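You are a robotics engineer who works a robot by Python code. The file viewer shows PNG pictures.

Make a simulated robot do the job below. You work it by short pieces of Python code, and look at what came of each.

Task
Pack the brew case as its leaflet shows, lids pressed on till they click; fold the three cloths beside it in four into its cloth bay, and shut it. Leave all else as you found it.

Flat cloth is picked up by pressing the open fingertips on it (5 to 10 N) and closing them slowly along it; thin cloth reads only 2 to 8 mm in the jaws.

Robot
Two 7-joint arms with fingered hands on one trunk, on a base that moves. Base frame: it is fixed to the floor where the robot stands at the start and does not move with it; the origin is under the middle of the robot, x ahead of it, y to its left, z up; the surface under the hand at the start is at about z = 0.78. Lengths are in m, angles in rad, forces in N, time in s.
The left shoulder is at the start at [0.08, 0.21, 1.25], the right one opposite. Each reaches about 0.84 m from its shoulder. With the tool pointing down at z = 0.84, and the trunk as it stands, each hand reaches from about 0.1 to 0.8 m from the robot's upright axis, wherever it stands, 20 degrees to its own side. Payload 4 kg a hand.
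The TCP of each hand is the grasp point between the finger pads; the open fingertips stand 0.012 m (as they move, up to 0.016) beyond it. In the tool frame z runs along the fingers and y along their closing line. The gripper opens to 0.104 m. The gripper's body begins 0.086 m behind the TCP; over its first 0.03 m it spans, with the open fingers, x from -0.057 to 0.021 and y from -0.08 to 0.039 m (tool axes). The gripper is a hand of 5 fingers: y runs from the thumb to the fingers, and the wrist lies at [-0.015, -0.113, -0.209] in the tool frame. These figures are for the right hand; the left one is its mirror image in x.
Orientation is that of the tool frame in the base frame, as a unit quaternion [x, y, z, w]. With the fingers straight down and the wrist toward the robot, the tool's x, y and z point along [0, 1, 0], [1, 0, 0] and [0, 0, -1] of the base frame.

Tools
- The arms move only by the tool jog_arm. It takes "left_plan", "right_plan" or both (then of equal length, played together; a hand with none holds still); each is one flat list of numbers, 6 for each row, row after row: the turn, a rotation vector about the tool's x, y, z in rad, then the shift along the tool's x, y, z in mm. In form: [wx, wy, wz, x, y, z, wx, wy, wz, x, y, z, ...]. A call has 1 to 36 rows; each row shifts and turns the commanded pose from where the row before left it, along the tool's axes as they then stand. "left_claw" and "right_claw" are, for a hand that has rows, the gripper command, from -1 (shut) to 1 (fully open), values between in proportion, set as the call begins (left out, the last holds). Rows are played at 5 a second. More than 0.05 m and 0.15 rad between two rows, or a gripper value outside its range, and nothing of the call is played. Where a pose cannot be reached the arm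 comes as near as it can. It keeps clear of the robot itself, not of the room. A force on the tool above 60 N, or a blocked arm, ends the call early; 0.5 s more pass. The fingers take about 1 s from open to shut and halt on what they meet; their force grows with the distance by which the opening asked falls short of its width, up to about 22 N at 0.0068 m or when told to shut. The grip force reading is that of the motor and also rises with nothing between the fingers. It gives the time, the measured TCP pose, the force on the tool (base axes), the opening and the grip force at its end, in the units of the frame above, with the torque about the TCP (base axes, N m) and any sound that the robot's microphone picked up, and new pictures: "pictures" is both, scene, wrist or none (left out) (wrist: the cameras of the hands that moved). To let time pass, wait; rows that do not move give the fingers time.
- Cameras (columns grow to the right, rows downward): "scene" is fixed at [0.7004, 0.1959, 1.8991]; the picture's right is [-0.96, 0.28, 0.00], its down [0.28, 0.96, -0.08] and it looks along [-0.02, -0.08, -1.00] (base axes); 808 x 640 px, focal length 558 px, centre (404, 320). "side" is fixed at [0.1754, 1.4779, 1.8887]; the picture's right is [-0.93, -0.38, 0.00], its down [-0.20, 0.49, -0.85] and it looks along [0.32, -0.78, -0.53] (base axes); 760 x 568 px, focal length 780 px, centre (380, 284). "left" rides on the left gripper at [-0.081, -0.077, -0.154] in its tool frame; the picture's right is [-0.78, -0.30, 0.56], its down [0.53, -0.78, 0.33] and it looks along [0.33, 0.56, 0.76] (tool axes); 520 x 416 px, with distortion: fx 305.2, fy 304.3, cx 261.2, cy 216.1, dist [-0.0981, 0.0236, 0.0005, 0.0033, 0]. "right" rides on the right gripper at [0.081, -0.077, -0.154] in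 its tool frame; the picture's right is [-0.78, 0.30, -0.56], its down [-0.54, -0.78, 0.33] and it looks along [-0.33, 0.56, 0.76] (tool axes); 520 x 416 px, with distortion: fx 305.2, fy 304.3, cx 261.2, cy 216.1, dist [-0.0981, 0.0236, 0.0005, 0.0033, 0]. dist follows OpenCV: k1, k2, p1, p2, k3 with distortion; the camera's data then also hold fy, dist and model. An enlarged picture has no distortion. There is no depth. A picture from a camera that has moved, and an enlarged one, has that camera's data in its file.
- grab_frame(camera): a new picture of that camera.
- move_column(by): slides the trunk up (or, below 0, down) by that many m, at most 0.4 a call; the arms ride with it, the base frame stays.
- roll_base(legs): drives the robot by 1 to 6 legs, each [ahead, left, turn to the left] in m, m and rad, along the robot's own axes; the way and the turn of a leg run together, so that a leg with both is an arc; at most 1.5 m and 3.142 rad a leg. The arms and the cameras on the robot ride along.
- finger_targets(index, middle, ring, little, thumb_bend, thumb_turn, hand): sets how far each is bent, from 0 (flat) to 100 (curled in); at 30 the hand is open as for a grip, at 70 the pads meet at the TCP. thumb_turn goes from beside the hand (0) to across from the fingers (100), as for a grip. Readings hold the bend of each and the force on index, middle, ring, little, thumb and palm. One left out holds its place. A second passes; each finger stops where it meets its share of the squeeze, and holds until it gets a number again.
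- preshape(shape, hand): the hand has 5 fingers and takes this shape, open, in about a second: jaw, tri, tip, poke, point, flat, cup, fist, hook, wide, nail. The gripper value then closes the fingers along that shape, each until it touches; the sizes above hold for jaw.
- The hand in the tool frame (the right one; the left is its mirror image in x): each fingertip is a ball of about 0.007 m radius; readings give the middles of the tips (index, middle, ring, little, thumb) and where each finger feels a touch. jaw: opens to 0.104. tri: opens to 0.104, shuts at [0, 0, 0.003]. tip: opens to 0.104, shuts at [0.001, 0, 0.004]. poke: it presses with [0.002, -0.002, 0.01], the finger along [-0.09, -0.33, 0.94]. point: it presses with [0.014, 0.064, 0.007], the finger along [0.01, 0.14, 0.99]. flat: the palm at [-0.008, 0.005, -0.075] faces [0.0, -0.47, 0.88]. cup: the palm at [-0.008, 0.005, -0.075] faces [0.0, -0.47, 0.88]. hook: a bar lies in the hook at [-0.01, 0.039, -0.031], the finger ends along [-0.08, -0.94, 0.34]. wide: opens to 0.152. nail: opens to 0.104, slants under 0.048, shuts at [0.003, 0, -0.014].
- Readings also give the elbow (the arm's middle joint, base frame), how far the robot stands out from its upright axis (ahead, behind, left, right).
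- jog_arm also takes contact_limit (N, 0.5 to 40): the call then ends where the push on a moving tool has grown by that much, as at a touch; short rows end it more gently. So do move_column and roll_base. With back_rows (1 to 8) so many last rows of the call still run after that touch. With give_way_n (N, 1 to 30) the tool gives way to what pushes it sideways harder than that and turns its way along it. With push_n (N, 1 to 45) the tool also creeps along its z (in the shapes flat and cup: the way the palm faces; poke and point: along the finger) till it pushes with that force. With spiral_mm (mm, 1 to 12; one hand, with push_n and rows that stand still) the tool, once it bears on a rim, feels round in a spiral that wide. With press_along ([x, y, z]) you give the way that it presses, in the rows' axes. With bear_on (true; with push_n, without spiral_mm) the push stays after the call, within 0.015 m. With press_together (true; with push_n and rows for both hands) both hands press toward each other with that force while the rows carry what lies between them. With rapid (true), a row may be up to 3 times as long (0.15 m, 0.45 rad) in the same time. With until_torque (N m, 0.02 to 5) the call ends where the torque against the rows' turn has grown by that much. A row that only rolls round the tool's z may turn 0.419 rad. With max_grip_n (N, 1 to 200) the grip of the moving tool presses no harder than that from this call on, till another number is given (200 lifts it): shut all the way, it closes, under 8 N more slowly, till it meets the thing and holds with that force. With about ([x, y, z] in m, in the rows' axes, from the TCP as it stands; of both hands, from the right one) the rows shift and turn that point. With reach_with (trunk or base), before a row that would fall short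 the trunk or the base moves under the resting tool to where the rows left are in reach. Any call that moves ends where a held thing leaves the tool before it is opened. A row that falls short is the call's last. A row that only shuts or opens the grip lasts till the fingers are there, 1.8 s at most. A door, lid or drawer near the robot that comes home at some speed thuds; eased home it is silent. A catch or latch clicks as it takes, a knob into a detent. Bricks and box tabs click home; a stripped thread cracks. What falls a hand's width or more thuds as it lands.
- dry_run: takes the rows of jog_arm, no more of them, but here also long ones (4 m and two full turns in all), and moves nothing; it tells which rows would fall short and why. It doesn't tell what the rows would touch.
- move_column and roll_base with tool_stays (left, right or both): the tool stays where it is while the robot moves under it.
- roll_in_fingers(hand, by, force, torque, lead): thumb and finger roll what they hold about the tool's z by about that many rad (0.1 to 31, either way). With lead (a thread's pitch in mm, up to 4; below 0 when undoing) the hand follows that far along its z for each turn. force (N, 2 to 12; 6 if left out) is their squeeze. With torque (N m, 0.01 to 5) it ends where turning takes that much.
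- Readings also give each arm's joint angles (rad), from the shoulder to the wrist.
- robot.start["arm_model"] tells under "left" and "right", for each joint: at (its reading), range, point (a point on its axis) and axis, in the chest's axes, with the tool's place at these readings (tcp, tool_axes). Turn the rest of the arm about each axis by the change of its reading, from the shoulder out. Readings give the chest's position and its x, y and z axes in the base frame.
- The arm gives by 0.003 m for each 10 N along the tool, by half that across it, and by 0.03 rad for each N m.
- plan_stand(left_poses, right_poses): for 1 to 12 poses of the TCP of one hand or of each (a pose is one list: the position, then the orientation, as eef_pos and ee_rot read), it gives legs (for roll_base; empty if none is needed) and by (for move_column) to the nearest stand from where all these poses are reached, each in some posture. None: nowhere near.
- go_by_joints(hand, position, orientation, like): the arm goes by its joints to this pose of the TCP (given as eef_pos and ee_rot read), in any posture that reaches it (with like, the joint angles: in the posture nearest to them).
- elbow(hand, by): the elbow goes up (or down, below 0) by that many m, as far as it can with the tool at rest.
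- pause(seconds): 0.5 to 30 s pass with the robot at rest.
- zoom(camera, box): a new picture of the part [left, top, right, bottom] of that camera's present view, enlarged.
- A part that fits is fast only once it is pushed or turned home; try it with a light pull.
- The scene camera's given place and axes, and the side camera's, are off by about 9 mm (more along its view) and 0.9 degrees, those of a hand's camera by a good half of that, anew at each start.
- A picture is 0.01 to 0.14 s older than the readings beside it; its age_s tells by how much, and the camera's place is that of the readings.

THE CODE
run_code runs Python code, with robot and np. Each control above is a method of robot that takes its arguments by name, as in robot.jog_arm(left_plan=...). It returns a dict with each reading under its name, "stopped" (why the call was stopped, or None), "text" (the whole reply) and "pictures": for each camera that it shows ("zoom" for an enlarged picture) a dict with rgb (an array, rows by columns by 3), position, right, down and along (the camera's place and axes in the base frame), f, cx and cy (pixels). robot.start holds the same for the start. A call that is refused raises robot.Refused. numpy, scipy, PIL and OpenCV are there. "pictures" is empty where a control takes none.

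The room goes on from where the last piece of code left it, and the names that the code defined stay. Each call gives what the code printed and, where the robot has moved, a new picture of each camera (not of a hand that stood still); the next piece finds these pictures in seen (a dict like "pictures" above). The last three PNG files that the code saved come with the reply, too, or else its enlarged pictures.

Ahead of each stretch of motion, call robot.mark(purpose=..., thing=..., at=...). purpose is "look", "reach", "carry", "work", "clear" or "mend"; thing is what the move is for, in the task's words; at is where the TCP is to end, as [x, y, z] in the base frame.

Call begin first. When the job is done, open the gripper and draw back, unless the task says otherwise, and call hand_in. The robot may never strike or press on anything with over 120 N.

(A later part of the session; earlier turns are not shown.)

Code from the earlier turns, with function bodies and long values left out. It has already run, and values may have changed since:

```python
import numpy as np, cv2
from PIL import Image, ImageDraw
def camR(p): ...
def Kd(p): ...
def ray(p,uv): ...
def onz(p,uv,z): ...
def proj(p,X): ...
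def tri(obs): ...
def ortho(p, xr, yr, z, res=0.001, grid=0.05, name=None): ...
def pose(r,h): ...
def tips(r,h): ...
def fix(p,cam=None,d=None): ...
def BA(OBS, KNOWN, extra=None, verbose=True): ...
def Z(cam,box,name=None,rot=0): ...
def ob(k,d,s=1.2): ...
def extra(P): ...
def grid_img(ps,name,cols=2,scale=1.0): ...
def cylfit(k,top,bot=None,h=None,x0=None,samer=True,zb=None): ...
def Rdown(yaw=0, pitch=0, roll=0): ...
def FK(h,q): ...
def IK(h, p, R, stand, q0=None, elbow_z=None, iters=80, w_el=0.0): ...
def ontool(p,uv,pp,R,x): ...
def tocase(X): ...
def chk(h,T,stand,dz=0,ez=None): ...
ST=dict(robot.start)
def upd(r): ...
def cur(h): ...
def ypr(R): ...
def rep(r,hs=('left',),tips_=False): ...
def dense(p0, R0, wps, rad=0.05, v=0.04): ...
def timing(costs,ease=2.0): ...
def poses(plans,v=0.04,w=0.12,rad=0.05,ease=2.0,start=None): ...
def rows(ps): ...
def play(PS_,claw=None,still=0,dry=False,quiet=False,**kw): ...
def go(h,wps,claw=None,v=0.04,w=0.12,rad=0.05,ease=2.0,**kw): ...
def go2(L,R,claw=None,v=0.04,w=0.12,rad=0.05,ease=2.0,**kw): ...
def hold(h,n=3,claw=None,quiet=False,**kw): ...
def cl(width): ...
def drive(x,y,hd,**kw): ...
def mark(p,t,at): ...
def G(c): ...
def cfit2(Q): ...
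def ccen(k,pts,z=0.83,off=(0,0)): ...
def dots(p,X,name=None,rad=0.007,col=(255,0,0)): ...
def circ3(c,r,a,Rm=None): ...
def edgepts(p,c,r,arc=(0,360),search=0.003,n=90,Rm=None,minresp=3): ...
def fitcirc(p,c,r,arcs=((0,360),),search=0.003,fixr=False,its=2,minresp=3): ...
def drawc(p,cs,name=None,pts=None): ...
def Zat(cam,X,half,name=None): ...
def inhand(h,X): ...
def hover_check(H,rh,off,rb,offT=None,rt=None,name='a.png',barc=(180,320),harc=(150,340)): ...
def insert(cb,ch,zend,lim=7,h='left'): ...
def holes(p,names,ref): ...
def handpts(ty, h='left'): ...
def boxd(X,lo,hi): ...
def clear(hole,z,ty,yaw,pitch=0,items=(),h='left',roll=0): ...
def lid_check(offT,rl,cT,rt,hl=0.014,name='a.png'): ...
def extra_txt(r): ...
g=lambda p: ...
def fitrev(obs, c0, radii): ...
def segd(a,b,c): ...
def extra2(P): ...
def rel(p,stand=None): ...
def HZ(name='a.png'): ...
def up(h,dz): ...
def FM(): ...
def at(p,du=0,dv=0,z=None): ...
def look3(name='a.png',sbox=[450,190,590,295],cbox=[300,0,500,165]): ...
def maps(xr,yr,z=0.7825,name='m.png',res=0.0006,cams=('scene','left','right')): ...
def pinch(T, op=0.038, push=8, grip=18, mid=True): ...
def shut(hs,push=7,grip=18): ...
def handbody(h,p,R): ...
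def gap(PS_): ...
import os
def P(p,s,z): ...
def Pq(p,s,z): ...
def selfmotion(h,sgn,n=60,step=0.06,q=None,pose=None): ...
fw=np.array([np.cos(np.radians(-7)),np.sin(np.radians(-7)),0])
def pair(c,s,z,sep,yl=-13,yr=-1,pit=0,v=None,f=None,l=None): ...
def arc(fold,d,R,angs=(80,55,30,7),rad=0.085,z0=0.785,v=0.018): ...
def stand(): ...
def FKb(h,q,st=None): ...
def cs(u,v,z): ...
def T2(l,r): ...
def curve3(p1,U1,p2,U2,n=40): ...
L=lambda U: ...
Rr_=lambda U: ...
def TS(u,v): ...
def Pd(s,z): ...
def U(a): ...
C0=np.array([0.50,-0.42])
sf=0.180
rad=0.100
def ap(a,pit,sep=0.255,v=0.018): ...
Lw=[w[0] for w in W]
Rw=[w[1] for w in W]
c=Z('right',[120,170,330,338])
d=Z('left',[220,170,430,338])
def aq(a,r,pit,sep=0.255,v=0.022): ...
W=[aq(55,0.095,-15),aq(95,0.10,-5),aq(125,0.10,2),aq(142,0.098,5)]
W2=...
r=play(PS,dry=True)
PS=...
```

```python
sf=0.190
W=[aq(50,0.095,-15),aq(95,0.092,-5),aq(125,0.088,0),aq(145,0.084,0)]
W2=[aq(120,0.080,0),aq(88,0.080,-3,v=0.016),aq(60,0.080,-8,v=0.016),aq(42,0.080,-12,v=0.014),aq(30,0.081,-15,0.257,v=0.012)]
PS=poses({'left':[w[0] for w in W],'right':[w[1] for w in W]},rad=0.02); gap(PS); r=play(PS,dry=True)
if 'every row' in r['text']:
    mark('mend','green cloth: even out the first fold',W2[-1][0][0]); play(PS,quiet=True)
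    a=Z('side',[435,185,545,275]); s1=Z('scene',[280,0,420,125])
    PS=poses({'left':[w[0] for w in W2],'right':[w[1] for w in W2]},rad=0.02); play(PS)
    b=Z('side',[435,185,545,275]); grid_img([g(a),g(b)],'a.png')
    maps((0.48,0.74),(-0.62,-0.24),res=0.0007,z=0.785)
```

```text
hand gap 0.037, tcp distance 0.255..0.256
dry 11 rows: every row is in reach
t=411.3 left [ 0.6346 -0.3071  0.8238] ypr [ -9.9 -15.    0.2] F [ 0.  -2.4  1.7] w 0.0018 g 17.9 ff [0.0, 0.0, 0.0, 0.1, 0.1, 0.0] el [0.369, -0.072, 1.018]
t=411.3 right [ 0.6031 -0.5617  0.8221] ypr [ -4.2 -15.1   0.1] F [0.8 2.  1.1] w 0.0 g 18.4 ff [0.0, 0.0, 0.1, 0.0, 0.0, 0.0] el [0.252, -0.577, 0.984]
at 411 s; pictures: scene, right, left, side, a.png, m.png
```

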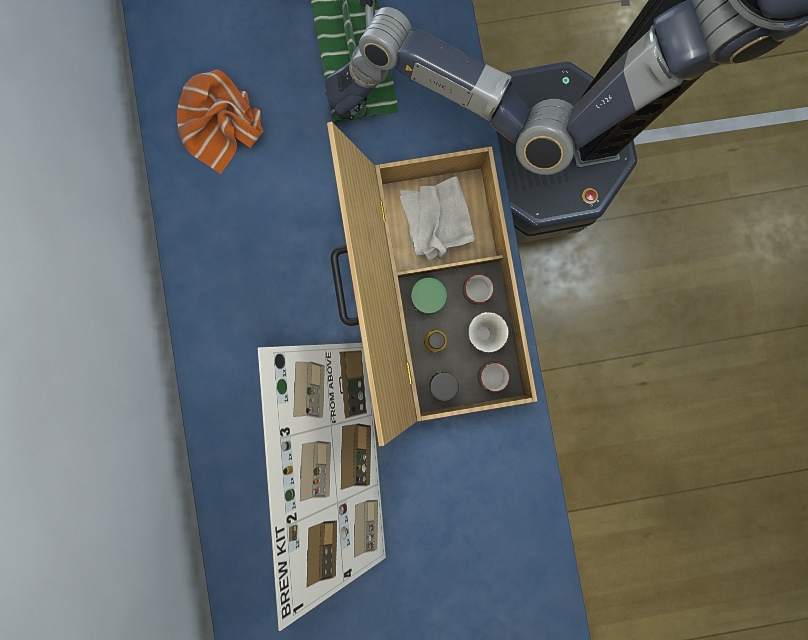

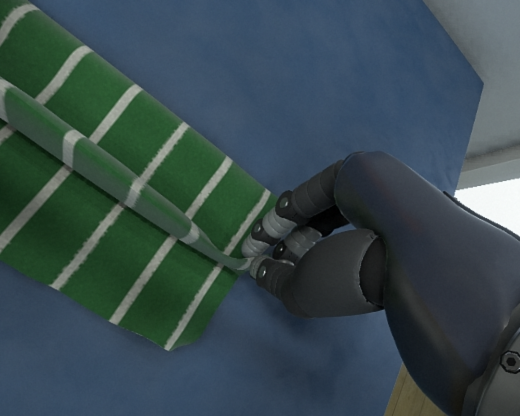

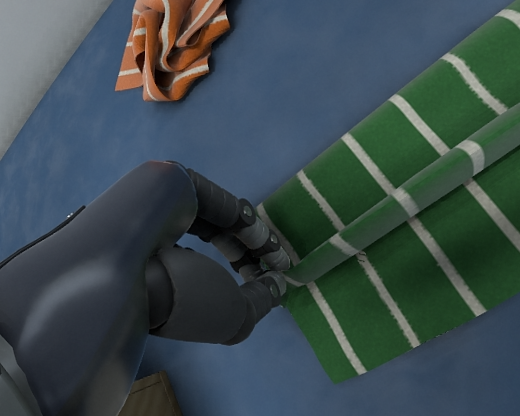

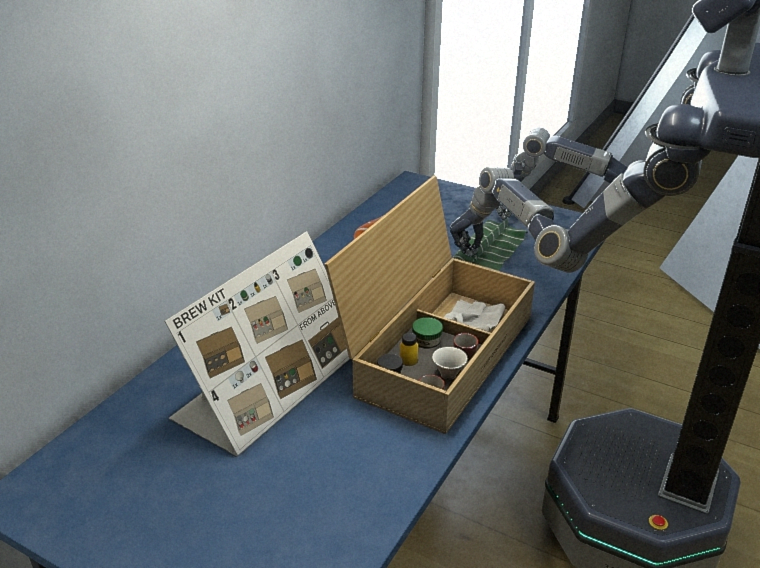

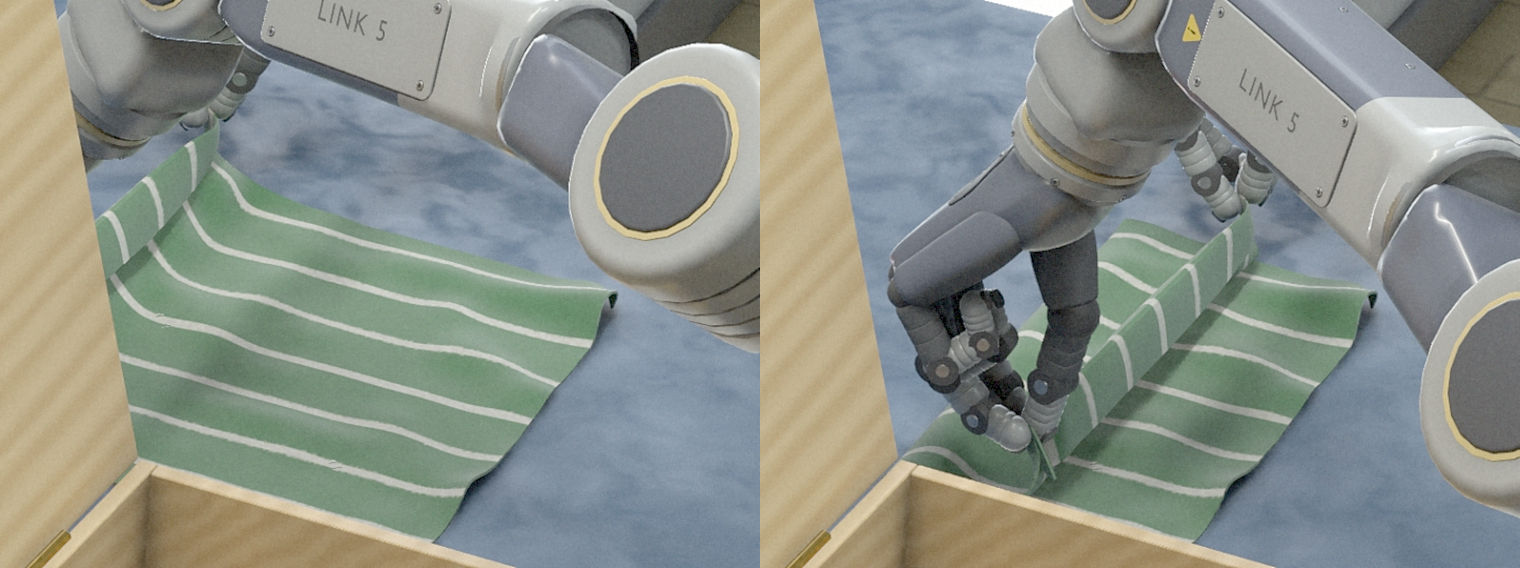

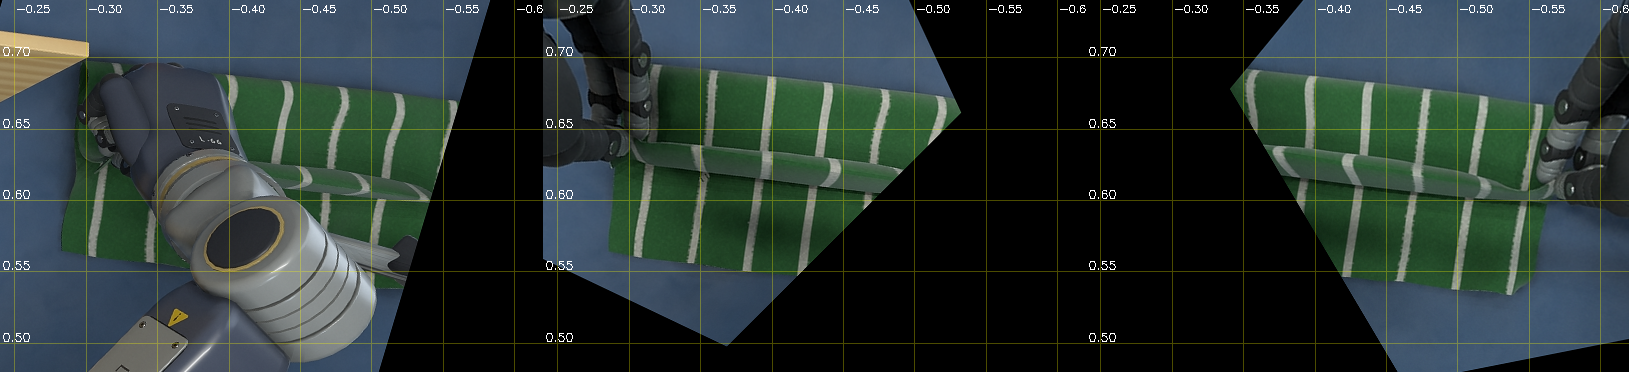

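```python
W=[aq(25,0.091,-18,0.257,v=0.008)]
go2([W[0][0]],[W[0][1]],quiet=True)
pL,RL=cur('left'); pR,RR=cur('right')
mark('clear','green cloth',pL+[0,0,0.07])
go2([(pL-fw*0.008+[0,0,0.004],None,0.004)],[(pR-fw*0.008+[0,0,0.004],None,0.004)],claw=dict(left=cl(0.038),right=cl(0.038)),max_grip_n=200,ease=0.3,quiet=True)
pL,RL=cur('left'); pR,RR=cur('right')
go2([(pL+[0,0,0.06],Rdown(-20,-5),0.025)],[(pR+[0.0,-0.03,0.07],Rdown(0,-5),0.025)])
maps((0.48,0.74),(-0.62,-0.24),res=0.0007,z=0.785)
b=Z('side',[435,195,545,280]); Image.fromarray(g(b)).save('a.png')
```

```text
t=415.6 left [ 0.6142 -0.3035  0.8855] ypr [-20.1  -5.2  -0.2] F [-2.7 -0.2 -1.6] w 0.0381 g 0.0 ff [0.1, 0.1, 0.1, 0.1, 0.0, 0.0] el [0.343, -0.043, 1.002]
t=415.6 right [ 0.5828 -0.5906  0.8962] ypr [ 0.1 -5.  -0.3] F [ 0.   0.7 -2.3] w 0.037 g 0.1 ff [0.0, 0.0, 0.0, 0.1, 0.0, 0.0] el [0.222, -0.578, 0.973]
at 416 s; pictures: scene, right, left, side, m.png, a.png
```

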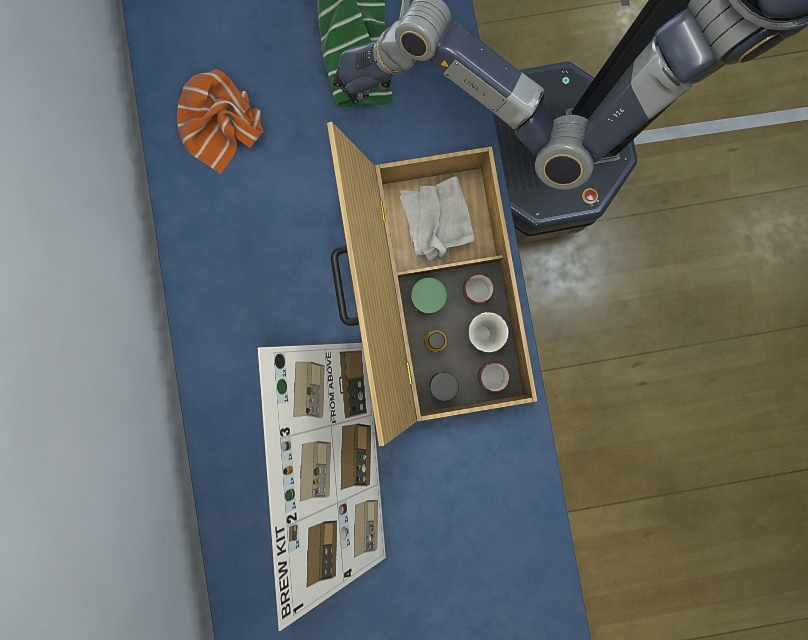

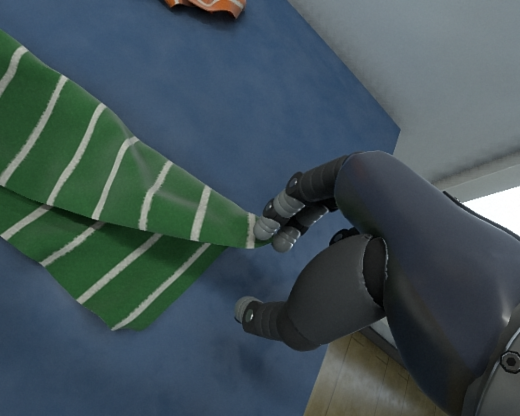

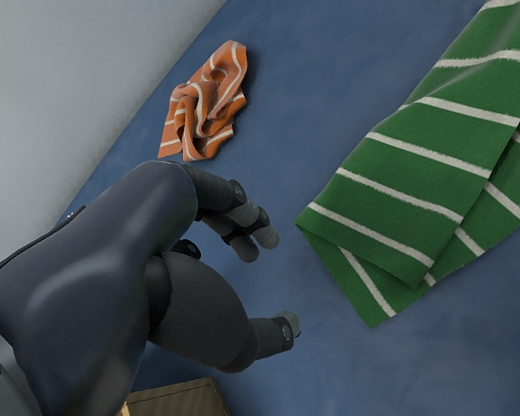

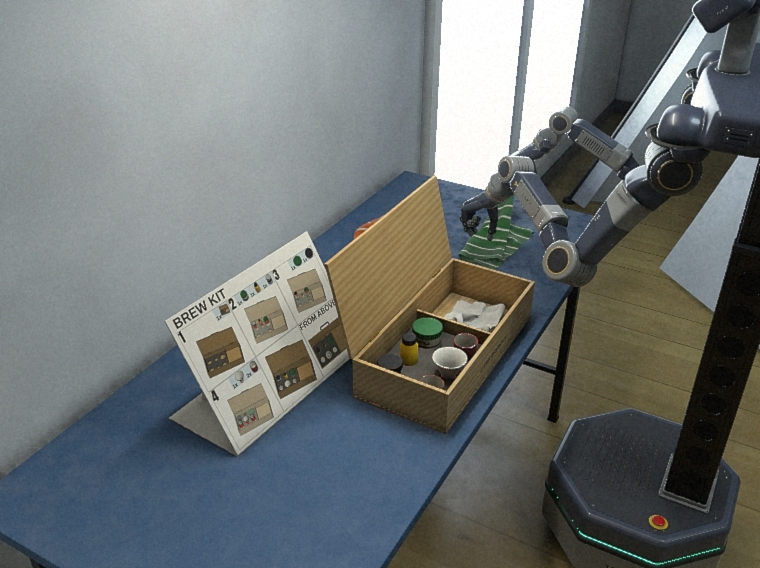

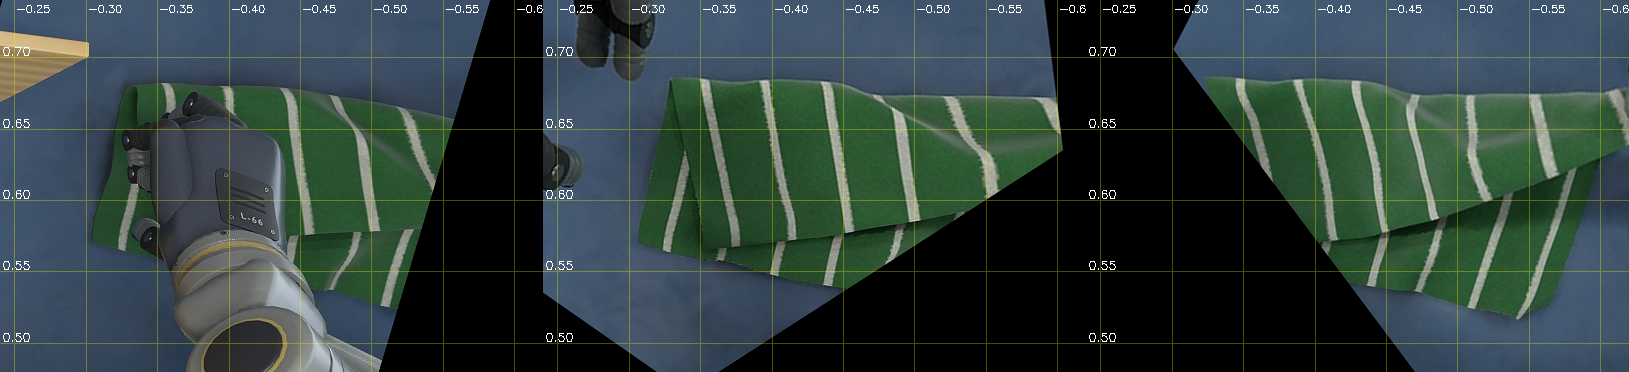

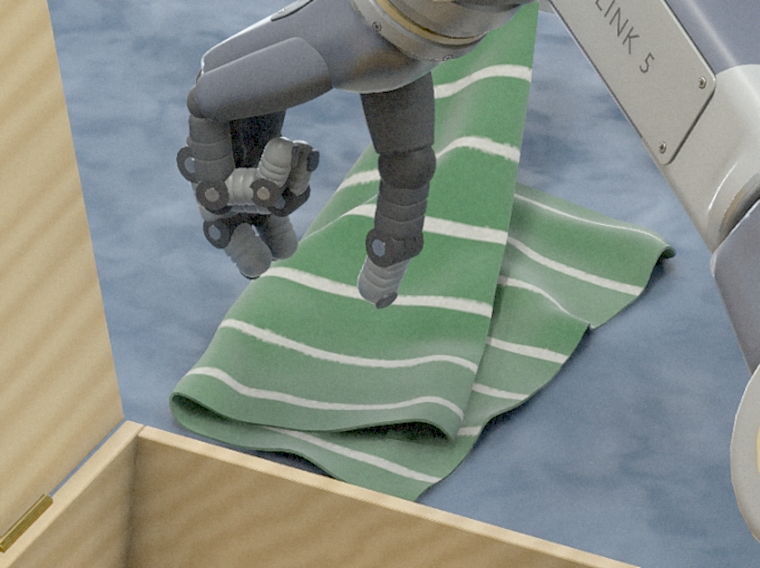

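```python
c=Z('right',[210,180,320,268]); d=Z('side',[485,170,540,215]); grid_img([c,g(d)],'a.png',scale=1.3); rep(ST,('right',),True)
print([ (k,ST[k]) for k in ST if 'touch' in k])
```

```text
* left_mean force [-0.91, 1.6, 6.64]
  * right_mean force [0.32, -1.57, 5.88]
t=415.6 right [ 0.5828 -0.5906  0.8962] ypr [ 0.1 -5.  -0.3] F [ 0.   0.7 -2.3] w 0.037 g 0.1 ff [0.0, 0.0, 0.0, 0.1, 0.0, 0.0] el [0.222, -0.578, 0.973]
   tips [[0.008, 0.0261, 0.0041], [-0.0094, 0.0265, 0.0042], [-0.0254, -0.0072, -0.0559], [-0.0358, -0.0086, -0.0622], [0.0004, -0.0275, 0.0025]] bend [55.0, 55.0, 95.0, 96.0, 57.0, 100.0] q [0.503, 0.459, -0.45, 1.592, 0.271, -1.442, -0.108]
[('left_touch', [None, None, None, None, [-0.0049, -0.0174, 0.0101]])]
at 416 s; pictures: a.png
```

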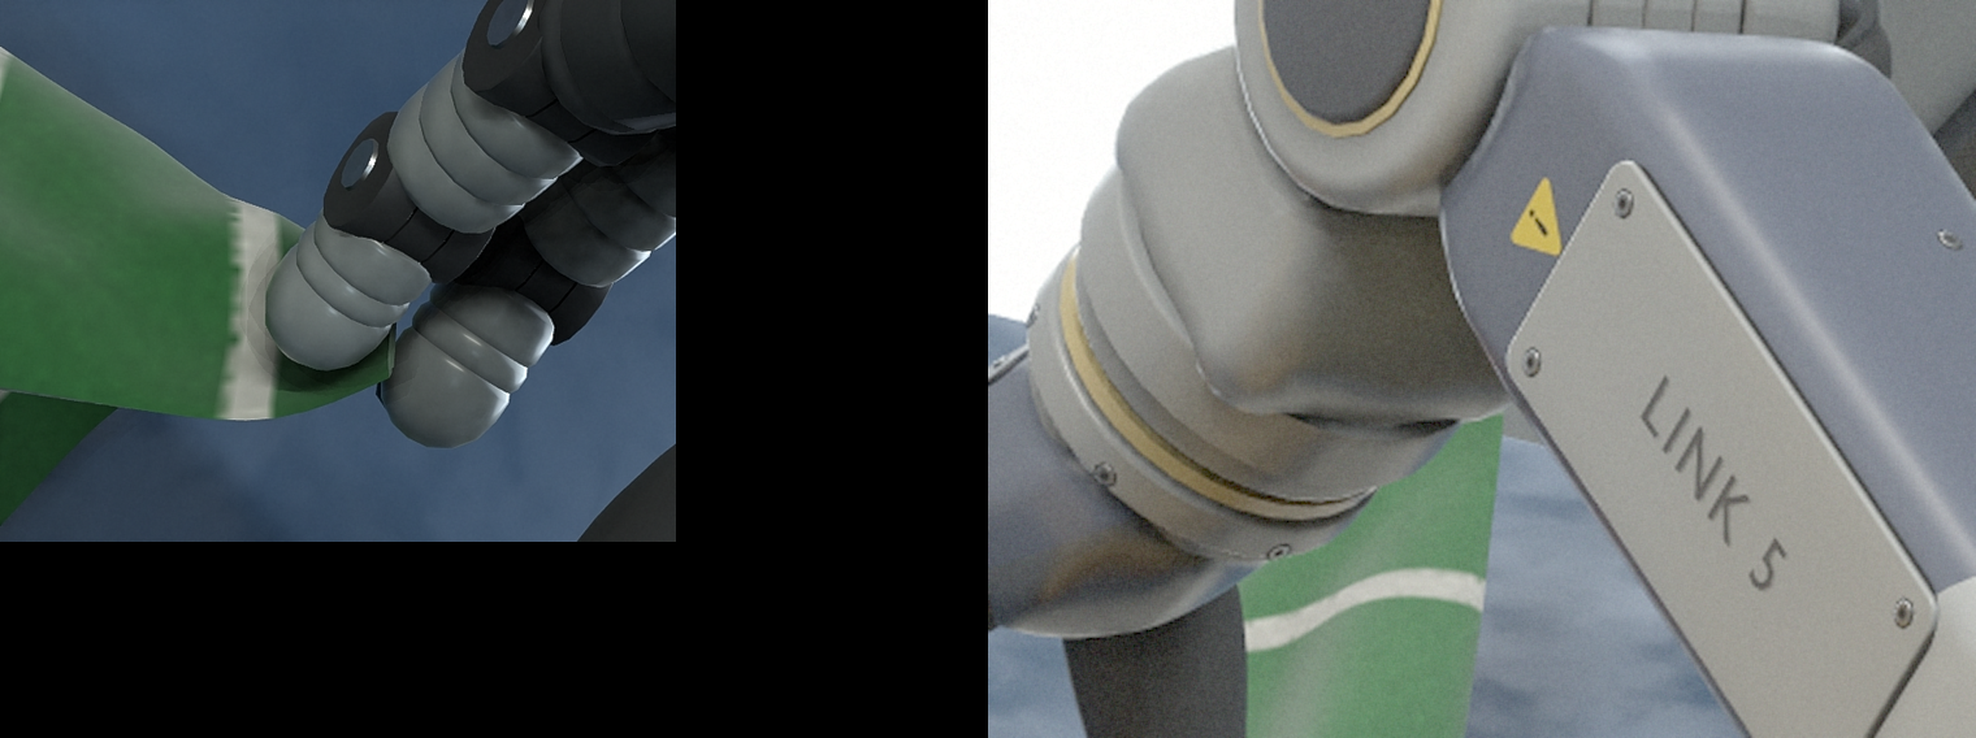

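```python
mark('mend','green cloth: free the caught corner',[0.64,-0.60,0.85])
go('right',[([0.64,-0.60,0.85],Rdown(0,0),0.02)],quiet=True)
r=upd(robot.finger_targets(hand='right',middle=32)); rep(r,('right',),True)
c=G('right'); Image.fromarray(c['rgb']).save('a.png')
```

```text
* left_mean force [-2.25, -1.17, -1.38]
  * right_mean force [-1.6, 0.4, -1.02]
t=418.2 right [ 0.6405 -0.5996  0.8502] ypr [0.2 0.2 0.3] F [-1.4  0.2 -1.1] w 0.0387 g 0.1 ff [0.1, 0.1, 0.0, 0.0, 0.0, 0.0] el [0.237, -0.58, 0.979]
   tips [[0.008, 0.0261, 0.0041], [-0.0102, 0.0562, 0.0044], [-0.0254, -0.0072, -0.0559], [-0.0358, -0.0086, -0.0622], [0.0004, -0.0275, 0.0025]] bend [55.0, 33.0, 95.0, 96.0, 54.0, 100.0] q [0.456, 0.508, -0.435, 1.319, 0.309, -1.136, -0.15]
at 418 s; pictures: scene, right, side, a.png
```

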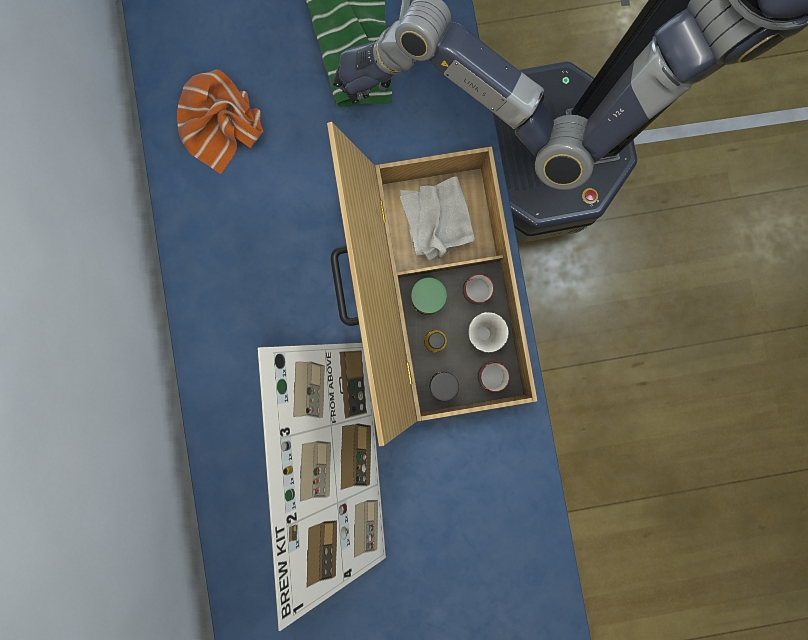

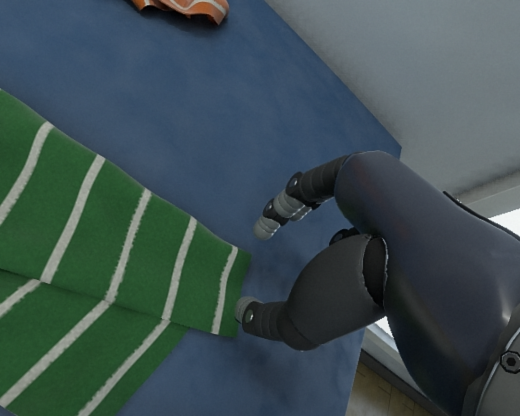

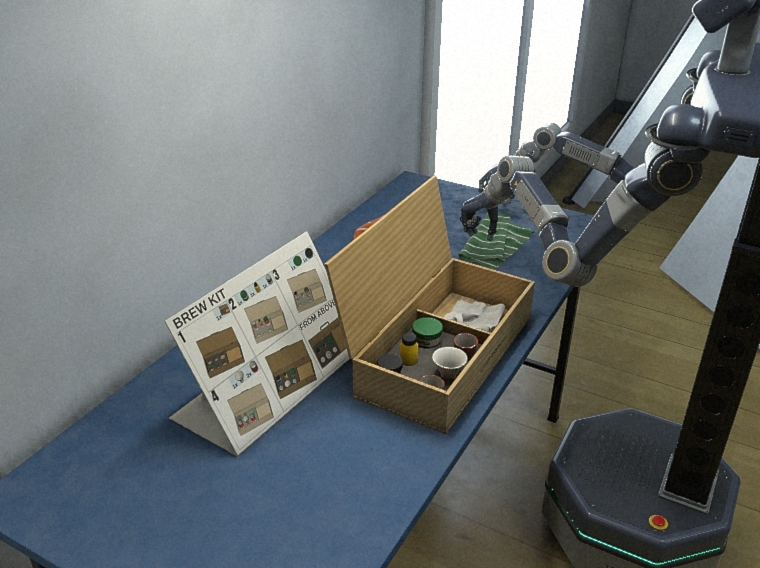

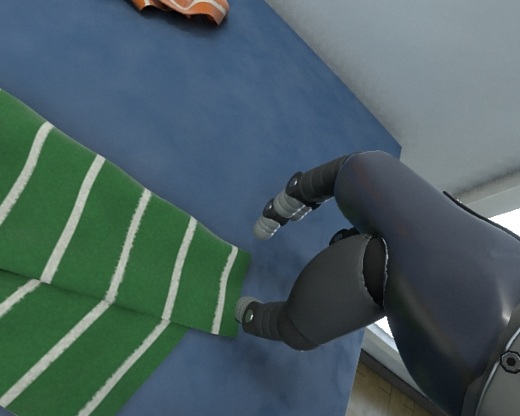

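```python
mark('mend','green cloth: two hem corners',[0.59,-0.325,0.794])
Lw=[([0.575,-0.305,0.85],Rdown(-12,0),0.025)]; Rw=[([0.585,-0.575,0.865],Rdown(-8,0.4),0.03),([0.535,-0.555,0.85],Rdown(-16,0.4),0.03)]
PS=poses({'left':Lw,'right':Rw}); gap(PS); r=play(PS,dry=True)
def two(c1,c2,name='a.png',z=0.783,h=0.06):
    ims=[]
    for cam,c in (('left',c1),('right',c2)):
        p=Zat(cam,[*c,z],h*1.1); ortho(fix(p),(c[0]-h,c[0]+h),(c[1]-h,c[1]+h),z,h/300,0.01,'t1.png'); ims.append(np.array(Image.open('t1.png')))
    os.remove('t1.png'); grid_img(ims,name)
if 'every row' in r['text']:
    play(PS,claw={'left':cl(0.028),'right':cl(0.028)}); two((0.60,-0.34),(0.55,-0.53))
```

```text
hand gap 0.029, tcp distance 0.253..0.299
dry 6 rows: every row is in reach
t=419.9 left [ 0.575  -0.3051  0.8494] ypr [-12.   -0.    0.2] F [ 0.1 -0.6 -1.5] w 0.0273 g 0.0 ff [0.1, 0.0, 0.0, 0.1, 0.1, 0.0] el [0.28, -0.048, 0.969]
t=419.9 right [ 0.5355 -0.5544  0.85  ] ypr [-16.    0.7  -0.2] F [-0.9  0.6 -2. ] w 0.026 g 0.0 ff [0.0, 0.0, 0.0, 0.1, 0.0, 0.0] el [0.138, -0.518, 0.95]
at 420 s; pictures: scene, right, left, side, a.png
```

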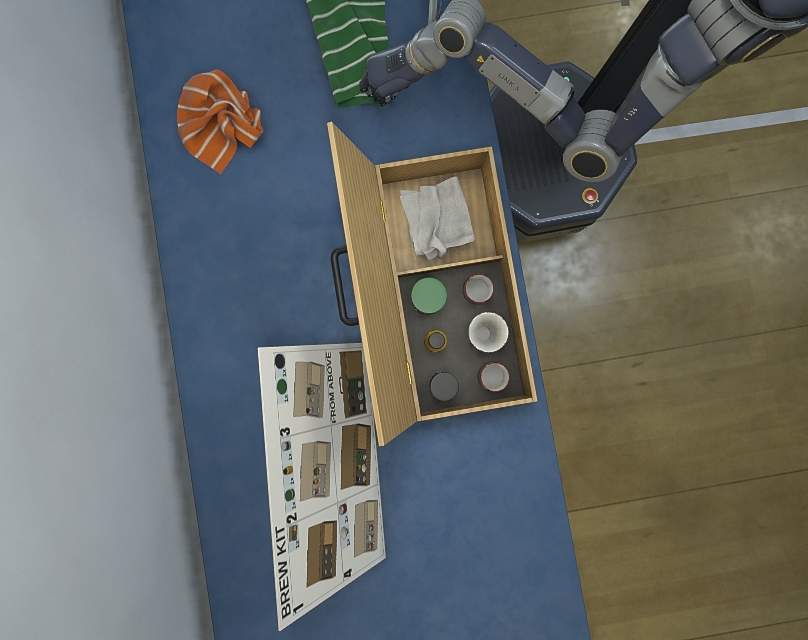

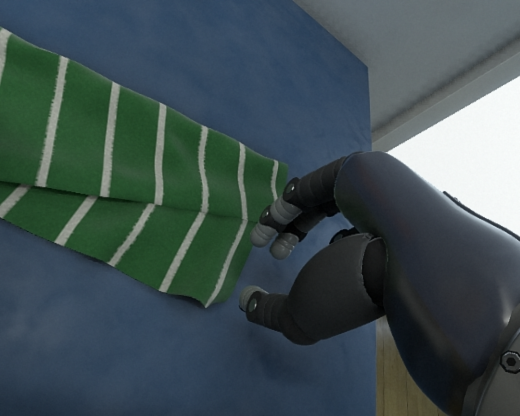

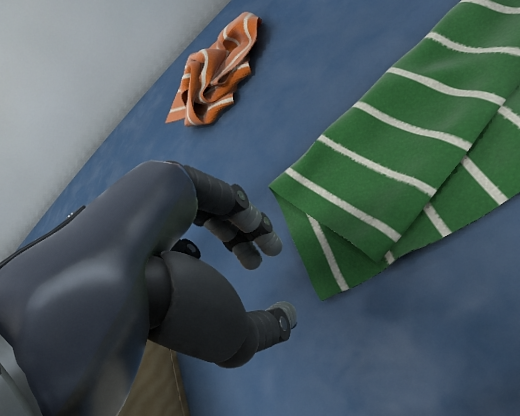

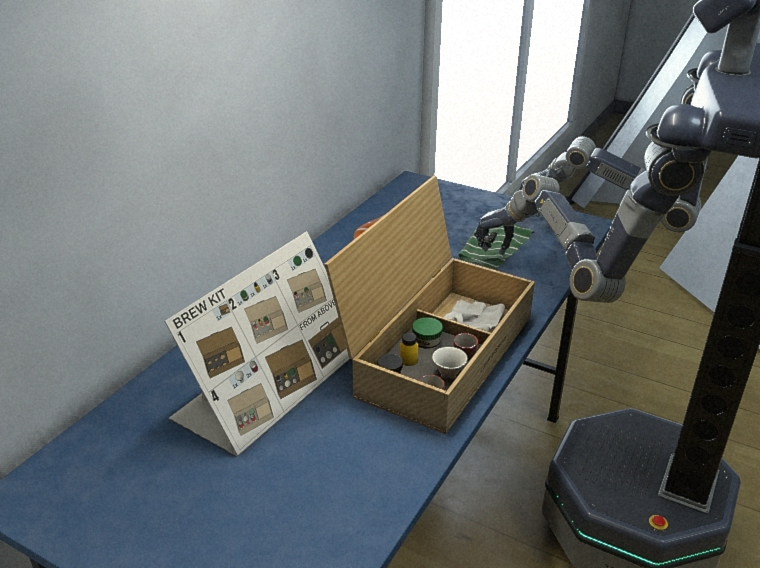

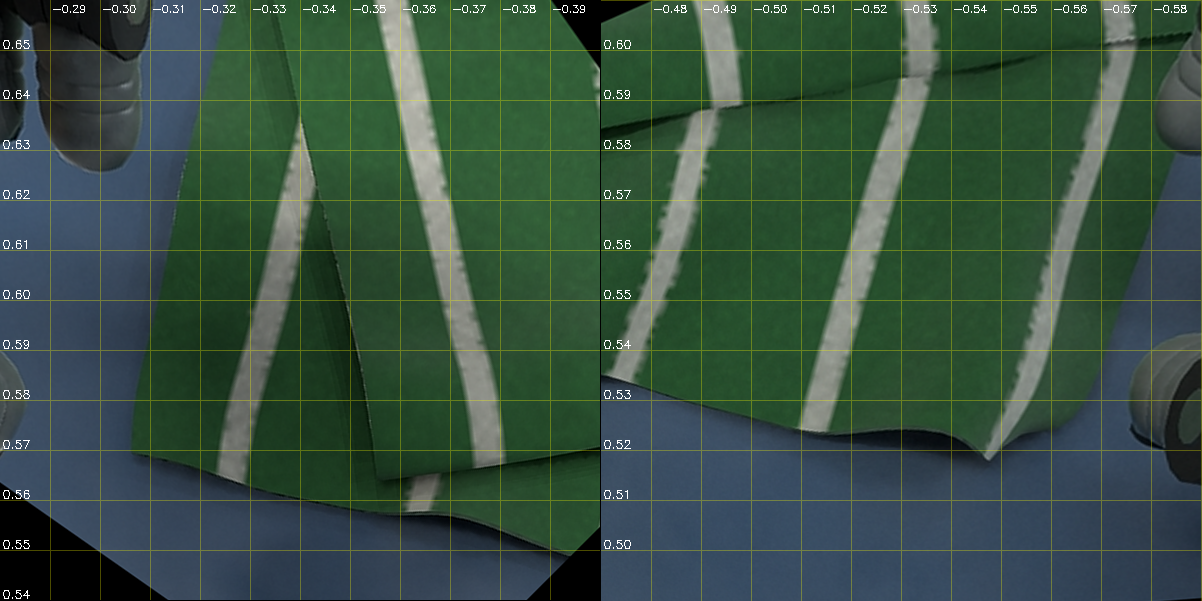

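```python
def pinch2(tl,RLp,tr,RRp,op=0.027,what='cloth',zs=0.783,push=8.5,via=None):
    pl={'left':[([*tl,zs+0.04],RLp,0.03),([*tl,zs+0.015],RLp,0.012)],'right':[([*tr,zs+0.04],RRp,0.03),([*tr,zs+0.015],RRp,0.012)]}
    if via:
        for h in pl: pl[h]=via[h]+pl[h]
    PS=poses(pl,rad=0.015,ease=1.5); gap(PS); r=play(PS,dry=True)
    if 'every row' not in r['text']: return False
    hs=['left','right']
    play(PS,claw={h:cl(op) for h in hs},quiet=True,max_grip_n=200)
    hold(hs,6,push_n=push,quiet=True)
    hold(hs,2,claw=cl(op*0.48),push_n=push,quiet=True)
    hold(hs,3,claw=-1,push_n=6,max_grip_n=18); return True
tl=np.array([0.57,-0.3065])+0.0245*U(-10.5)+0.0145*U(-100.5); tr=np.array([0.549,-0.539])
pl={'left':[([*tl,0.80],Rdown(-18,0))],'right':[([*tr,0.80],Rdown(-5,0.4))]}; gap(poses(pl))
if pinch2(tl,Rdown(-18,0),tr,Rdown(-5,0.4)): a,b=HZ()
```

```text
hand gap 0.018, tcp distance 0.218..0.252
hand gap 0.018, tcp distance 0.218..0.252
dry 6 rows: every row is in reach
  * left_mean force [-0.13, 1.98, 5.94]
  * right_mean force [-0.97, -0.5, 5.03]
t=425.1 left [ 0.5924 -0.326   0.7907] ypr [-18.3   0.6  -0.1] F [0.7 1.4 6.8] w 0.0066 g 18.1 ff [0.0, 0.1, 0.1, 0.1, 0.0, 0.0] el [0.289, -0.049, 0.973]
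t=425.1 right [ 0.5491 -0.5391  0.7914] ypr [-5.1  0.6  0.2] F [-0.1  0.6  4.1] w 0.0068 g 17.9 ff [0.1, 0.0, 0.1, 0.0, 0.1, 0.0] el [0.137, -0.517, 0.95]
at 425 s; pictures: scene, right, left, side, a.png
```

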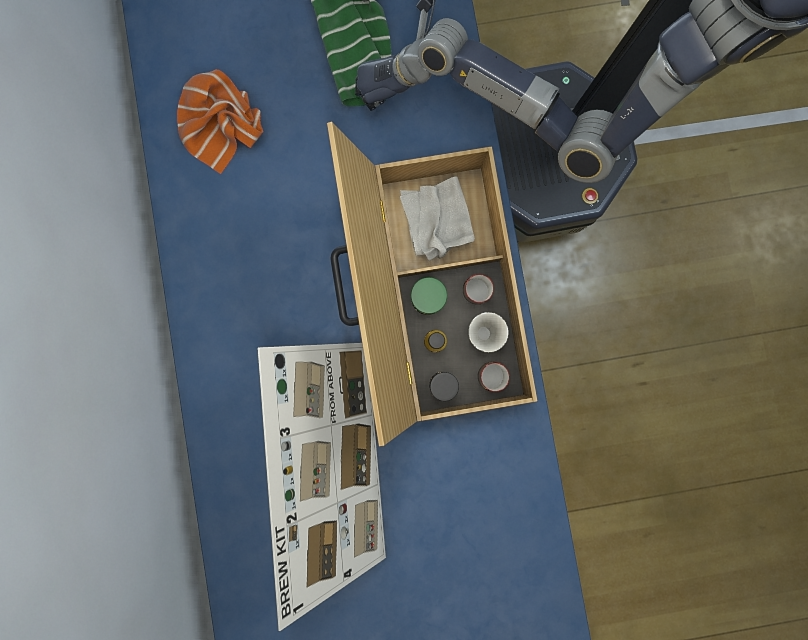

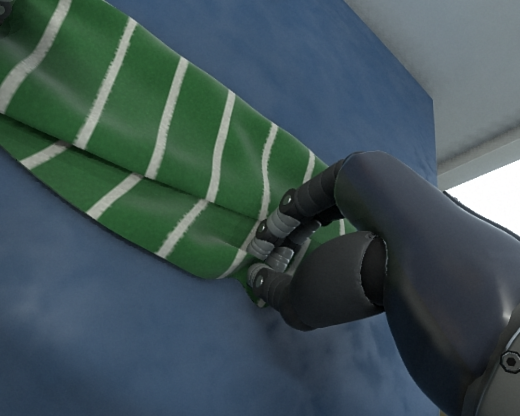

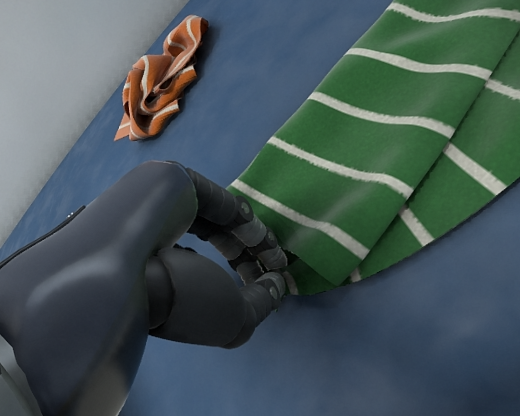

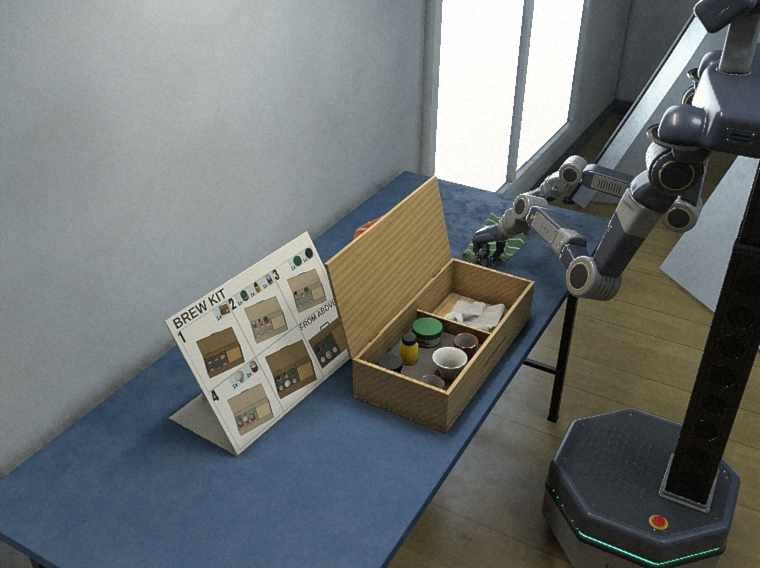

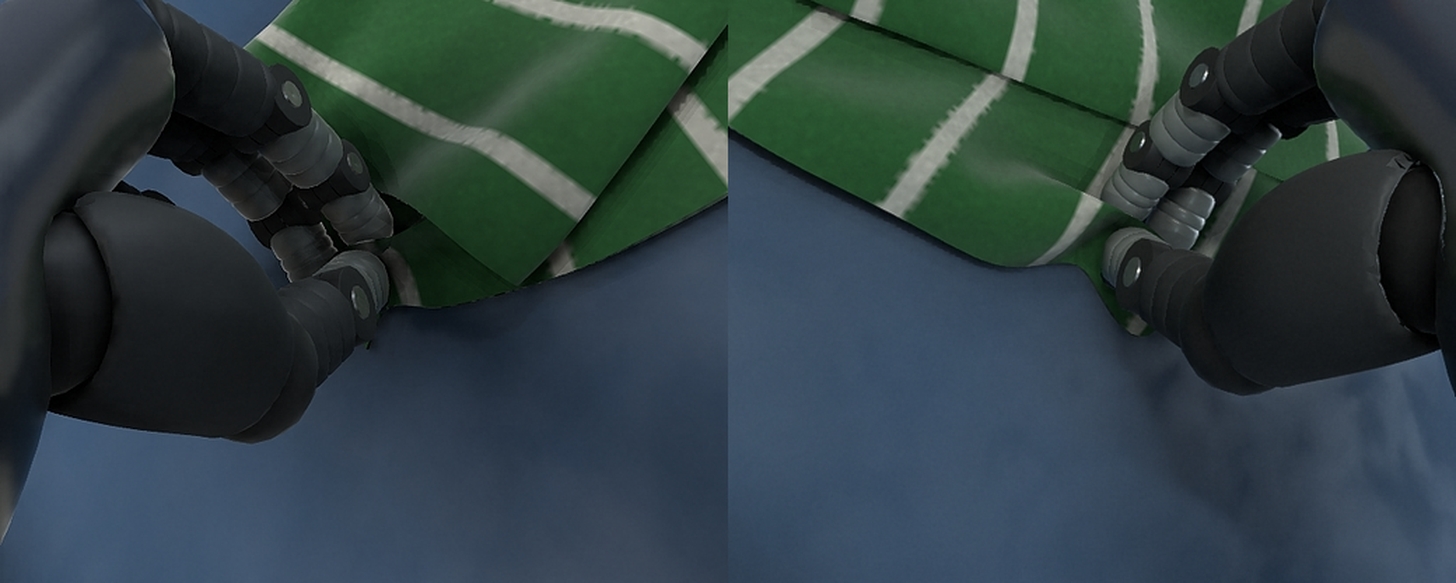

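```python
pL,RL=cur('left'); pR,RR=cur('right')
C0=np.array([0.725,-0.435]); sep=0.225
a,b=pair(C0,0,1.058,sep,yl=-15,yr=1,pit=8,v=0.032)
Lw=[(pL+[0.005,0.001,0.05],RL,0.018),([0.66,-0.322,0.96],Rdown(-16,4),0.032),a]
Rw=[(pR+[0.008,-0.001,0.05],RR,0.018),([0.628,-0.543,0.96],Rdown(-1,4),0.032),b]
PS=poses({'left':Lw,'right':Rw}); gap(PS); r=play(PS,dry=True)
if 'every row' in r['text']:
    mark('mend','green cloth: spread it',a[0]); play(PS)
```

```text
hand gap 0.019, tcp distance 0.217..0.225
dry 14 rows: every row is in reach
t=428.4 left [ 0.7399 -0.324   1.0534] ypr [-15.1   7.7   0.2] F [-0.9  0.9 -2.4] w 0.0059 g 17.1 ff [0.0, 0.1, 0.1, 0.1, 0.1, 0.0] el [0.437, -0.0731, 1.098]
t=428.4 right [ 0.7132 -0.5464  1.0526] ypr [1.1 7.5 0. ] F [-1.3  0.8 -1.3] w 0.0055 g 17.7 ff [0.1, 0.0, 0.0, 0.0, 0.1, 0.0] el [0.342, -0.589, 1.052]
   off target left [ 1.2 -0.7 -4.6]
   off target right [ 1.9  0.3 -5.4]
at 428 s; pictures: scene, right, left, side
```

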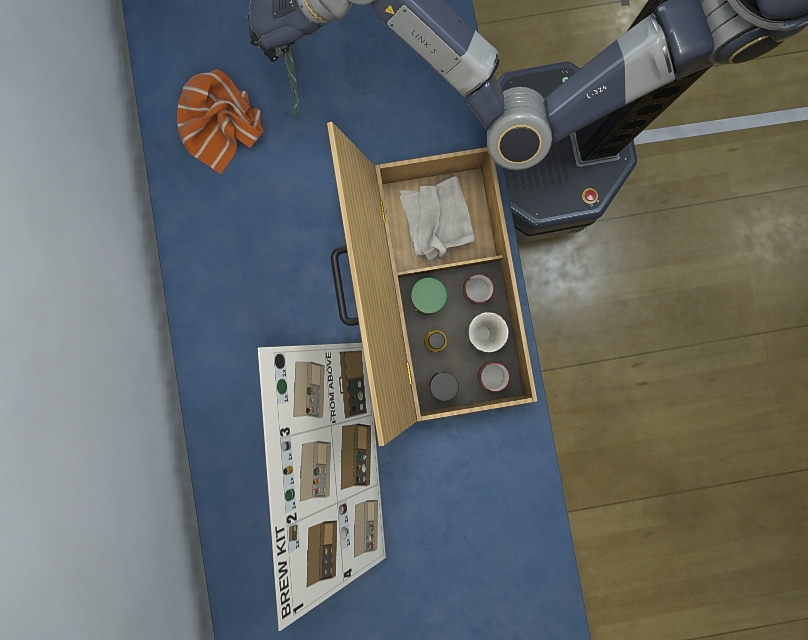

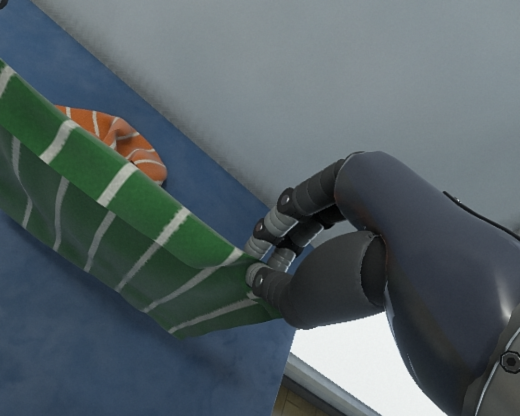

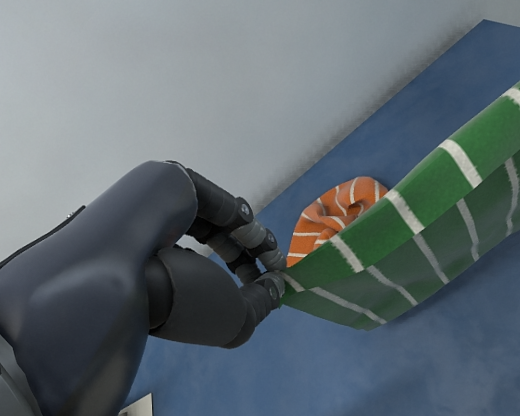

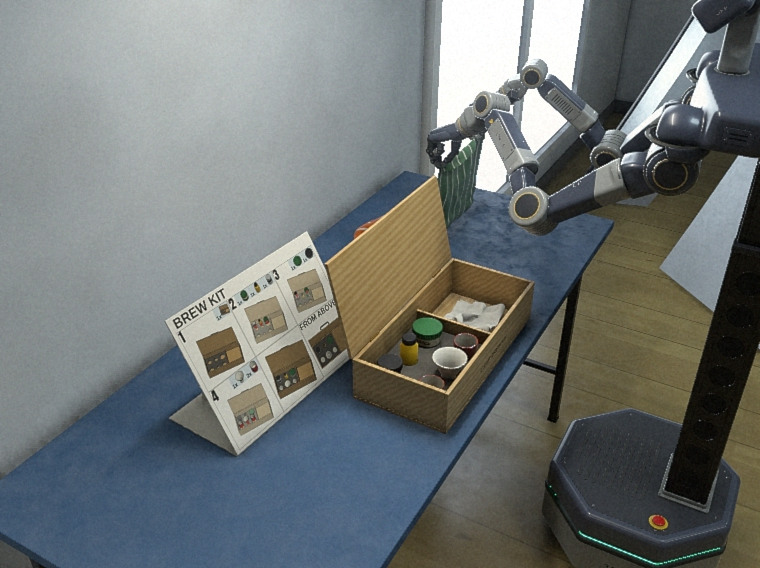

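```python
prof=[(-0.03,1.034,7),(-0.065,1.015,6),(-0.245,0.835,-4),(-0.278,0.814,-8)]
W=[pair(C0,s,z,sep+0.003,yl=-15,yr=1,pit=p,v=0.024) for s,z,p in prof]
PS=poses({'left':[w[0] for w in W],'right':[w[1] for w in W]},rad=0.02); gap(PS); r=play(PS,dry=True)
if 'every row' in r['text']:
    mark('work','green cloth: lay it flat',W[-1][0][0]); play(PS)
    pL,RL=cur('left'); pR,RR=cur('right')
    go2([(pL+[0,0,0.012],None,0.005)],[(pR+[0,0,0.012],None,0.005)],claw=dict(left=cl(0.03),right=cl(0.03)),max_grip_n=200,ease=0.3,quiet=True)
    maps((0.36,0.74),(-0.63,-0.24),res=0.0008,z=0.783)
```

```text
hand gap 0.026, tcp distance 0.224..0.228
dry 18 rows: every row is in reach
t=435.5 left [ 0.4625 -0.2891  0.8141] ypr [-14.6  -7.9   0.1] F [-0.6  0.4  0.4] w 0.0059 g 17.8 ff [0.1, 0.1, 0.0, 0.0, 0.1, 0.0] el [0.158, -0.076, 0.95]
t=435.5 right [ 0.4349 -0.5139  0.8144] ypr [ 0.9 -7.9 -0. ] F [ 1.4  0.8 -1.1] w 0.0055 g 18.1 ff [0.0, 0.0, 0.1, 0.0, 0.0, 0.0] el [0.066, -0.47, 0.958]
at 437 s; pictures: scene, right, left, side, m.png
```

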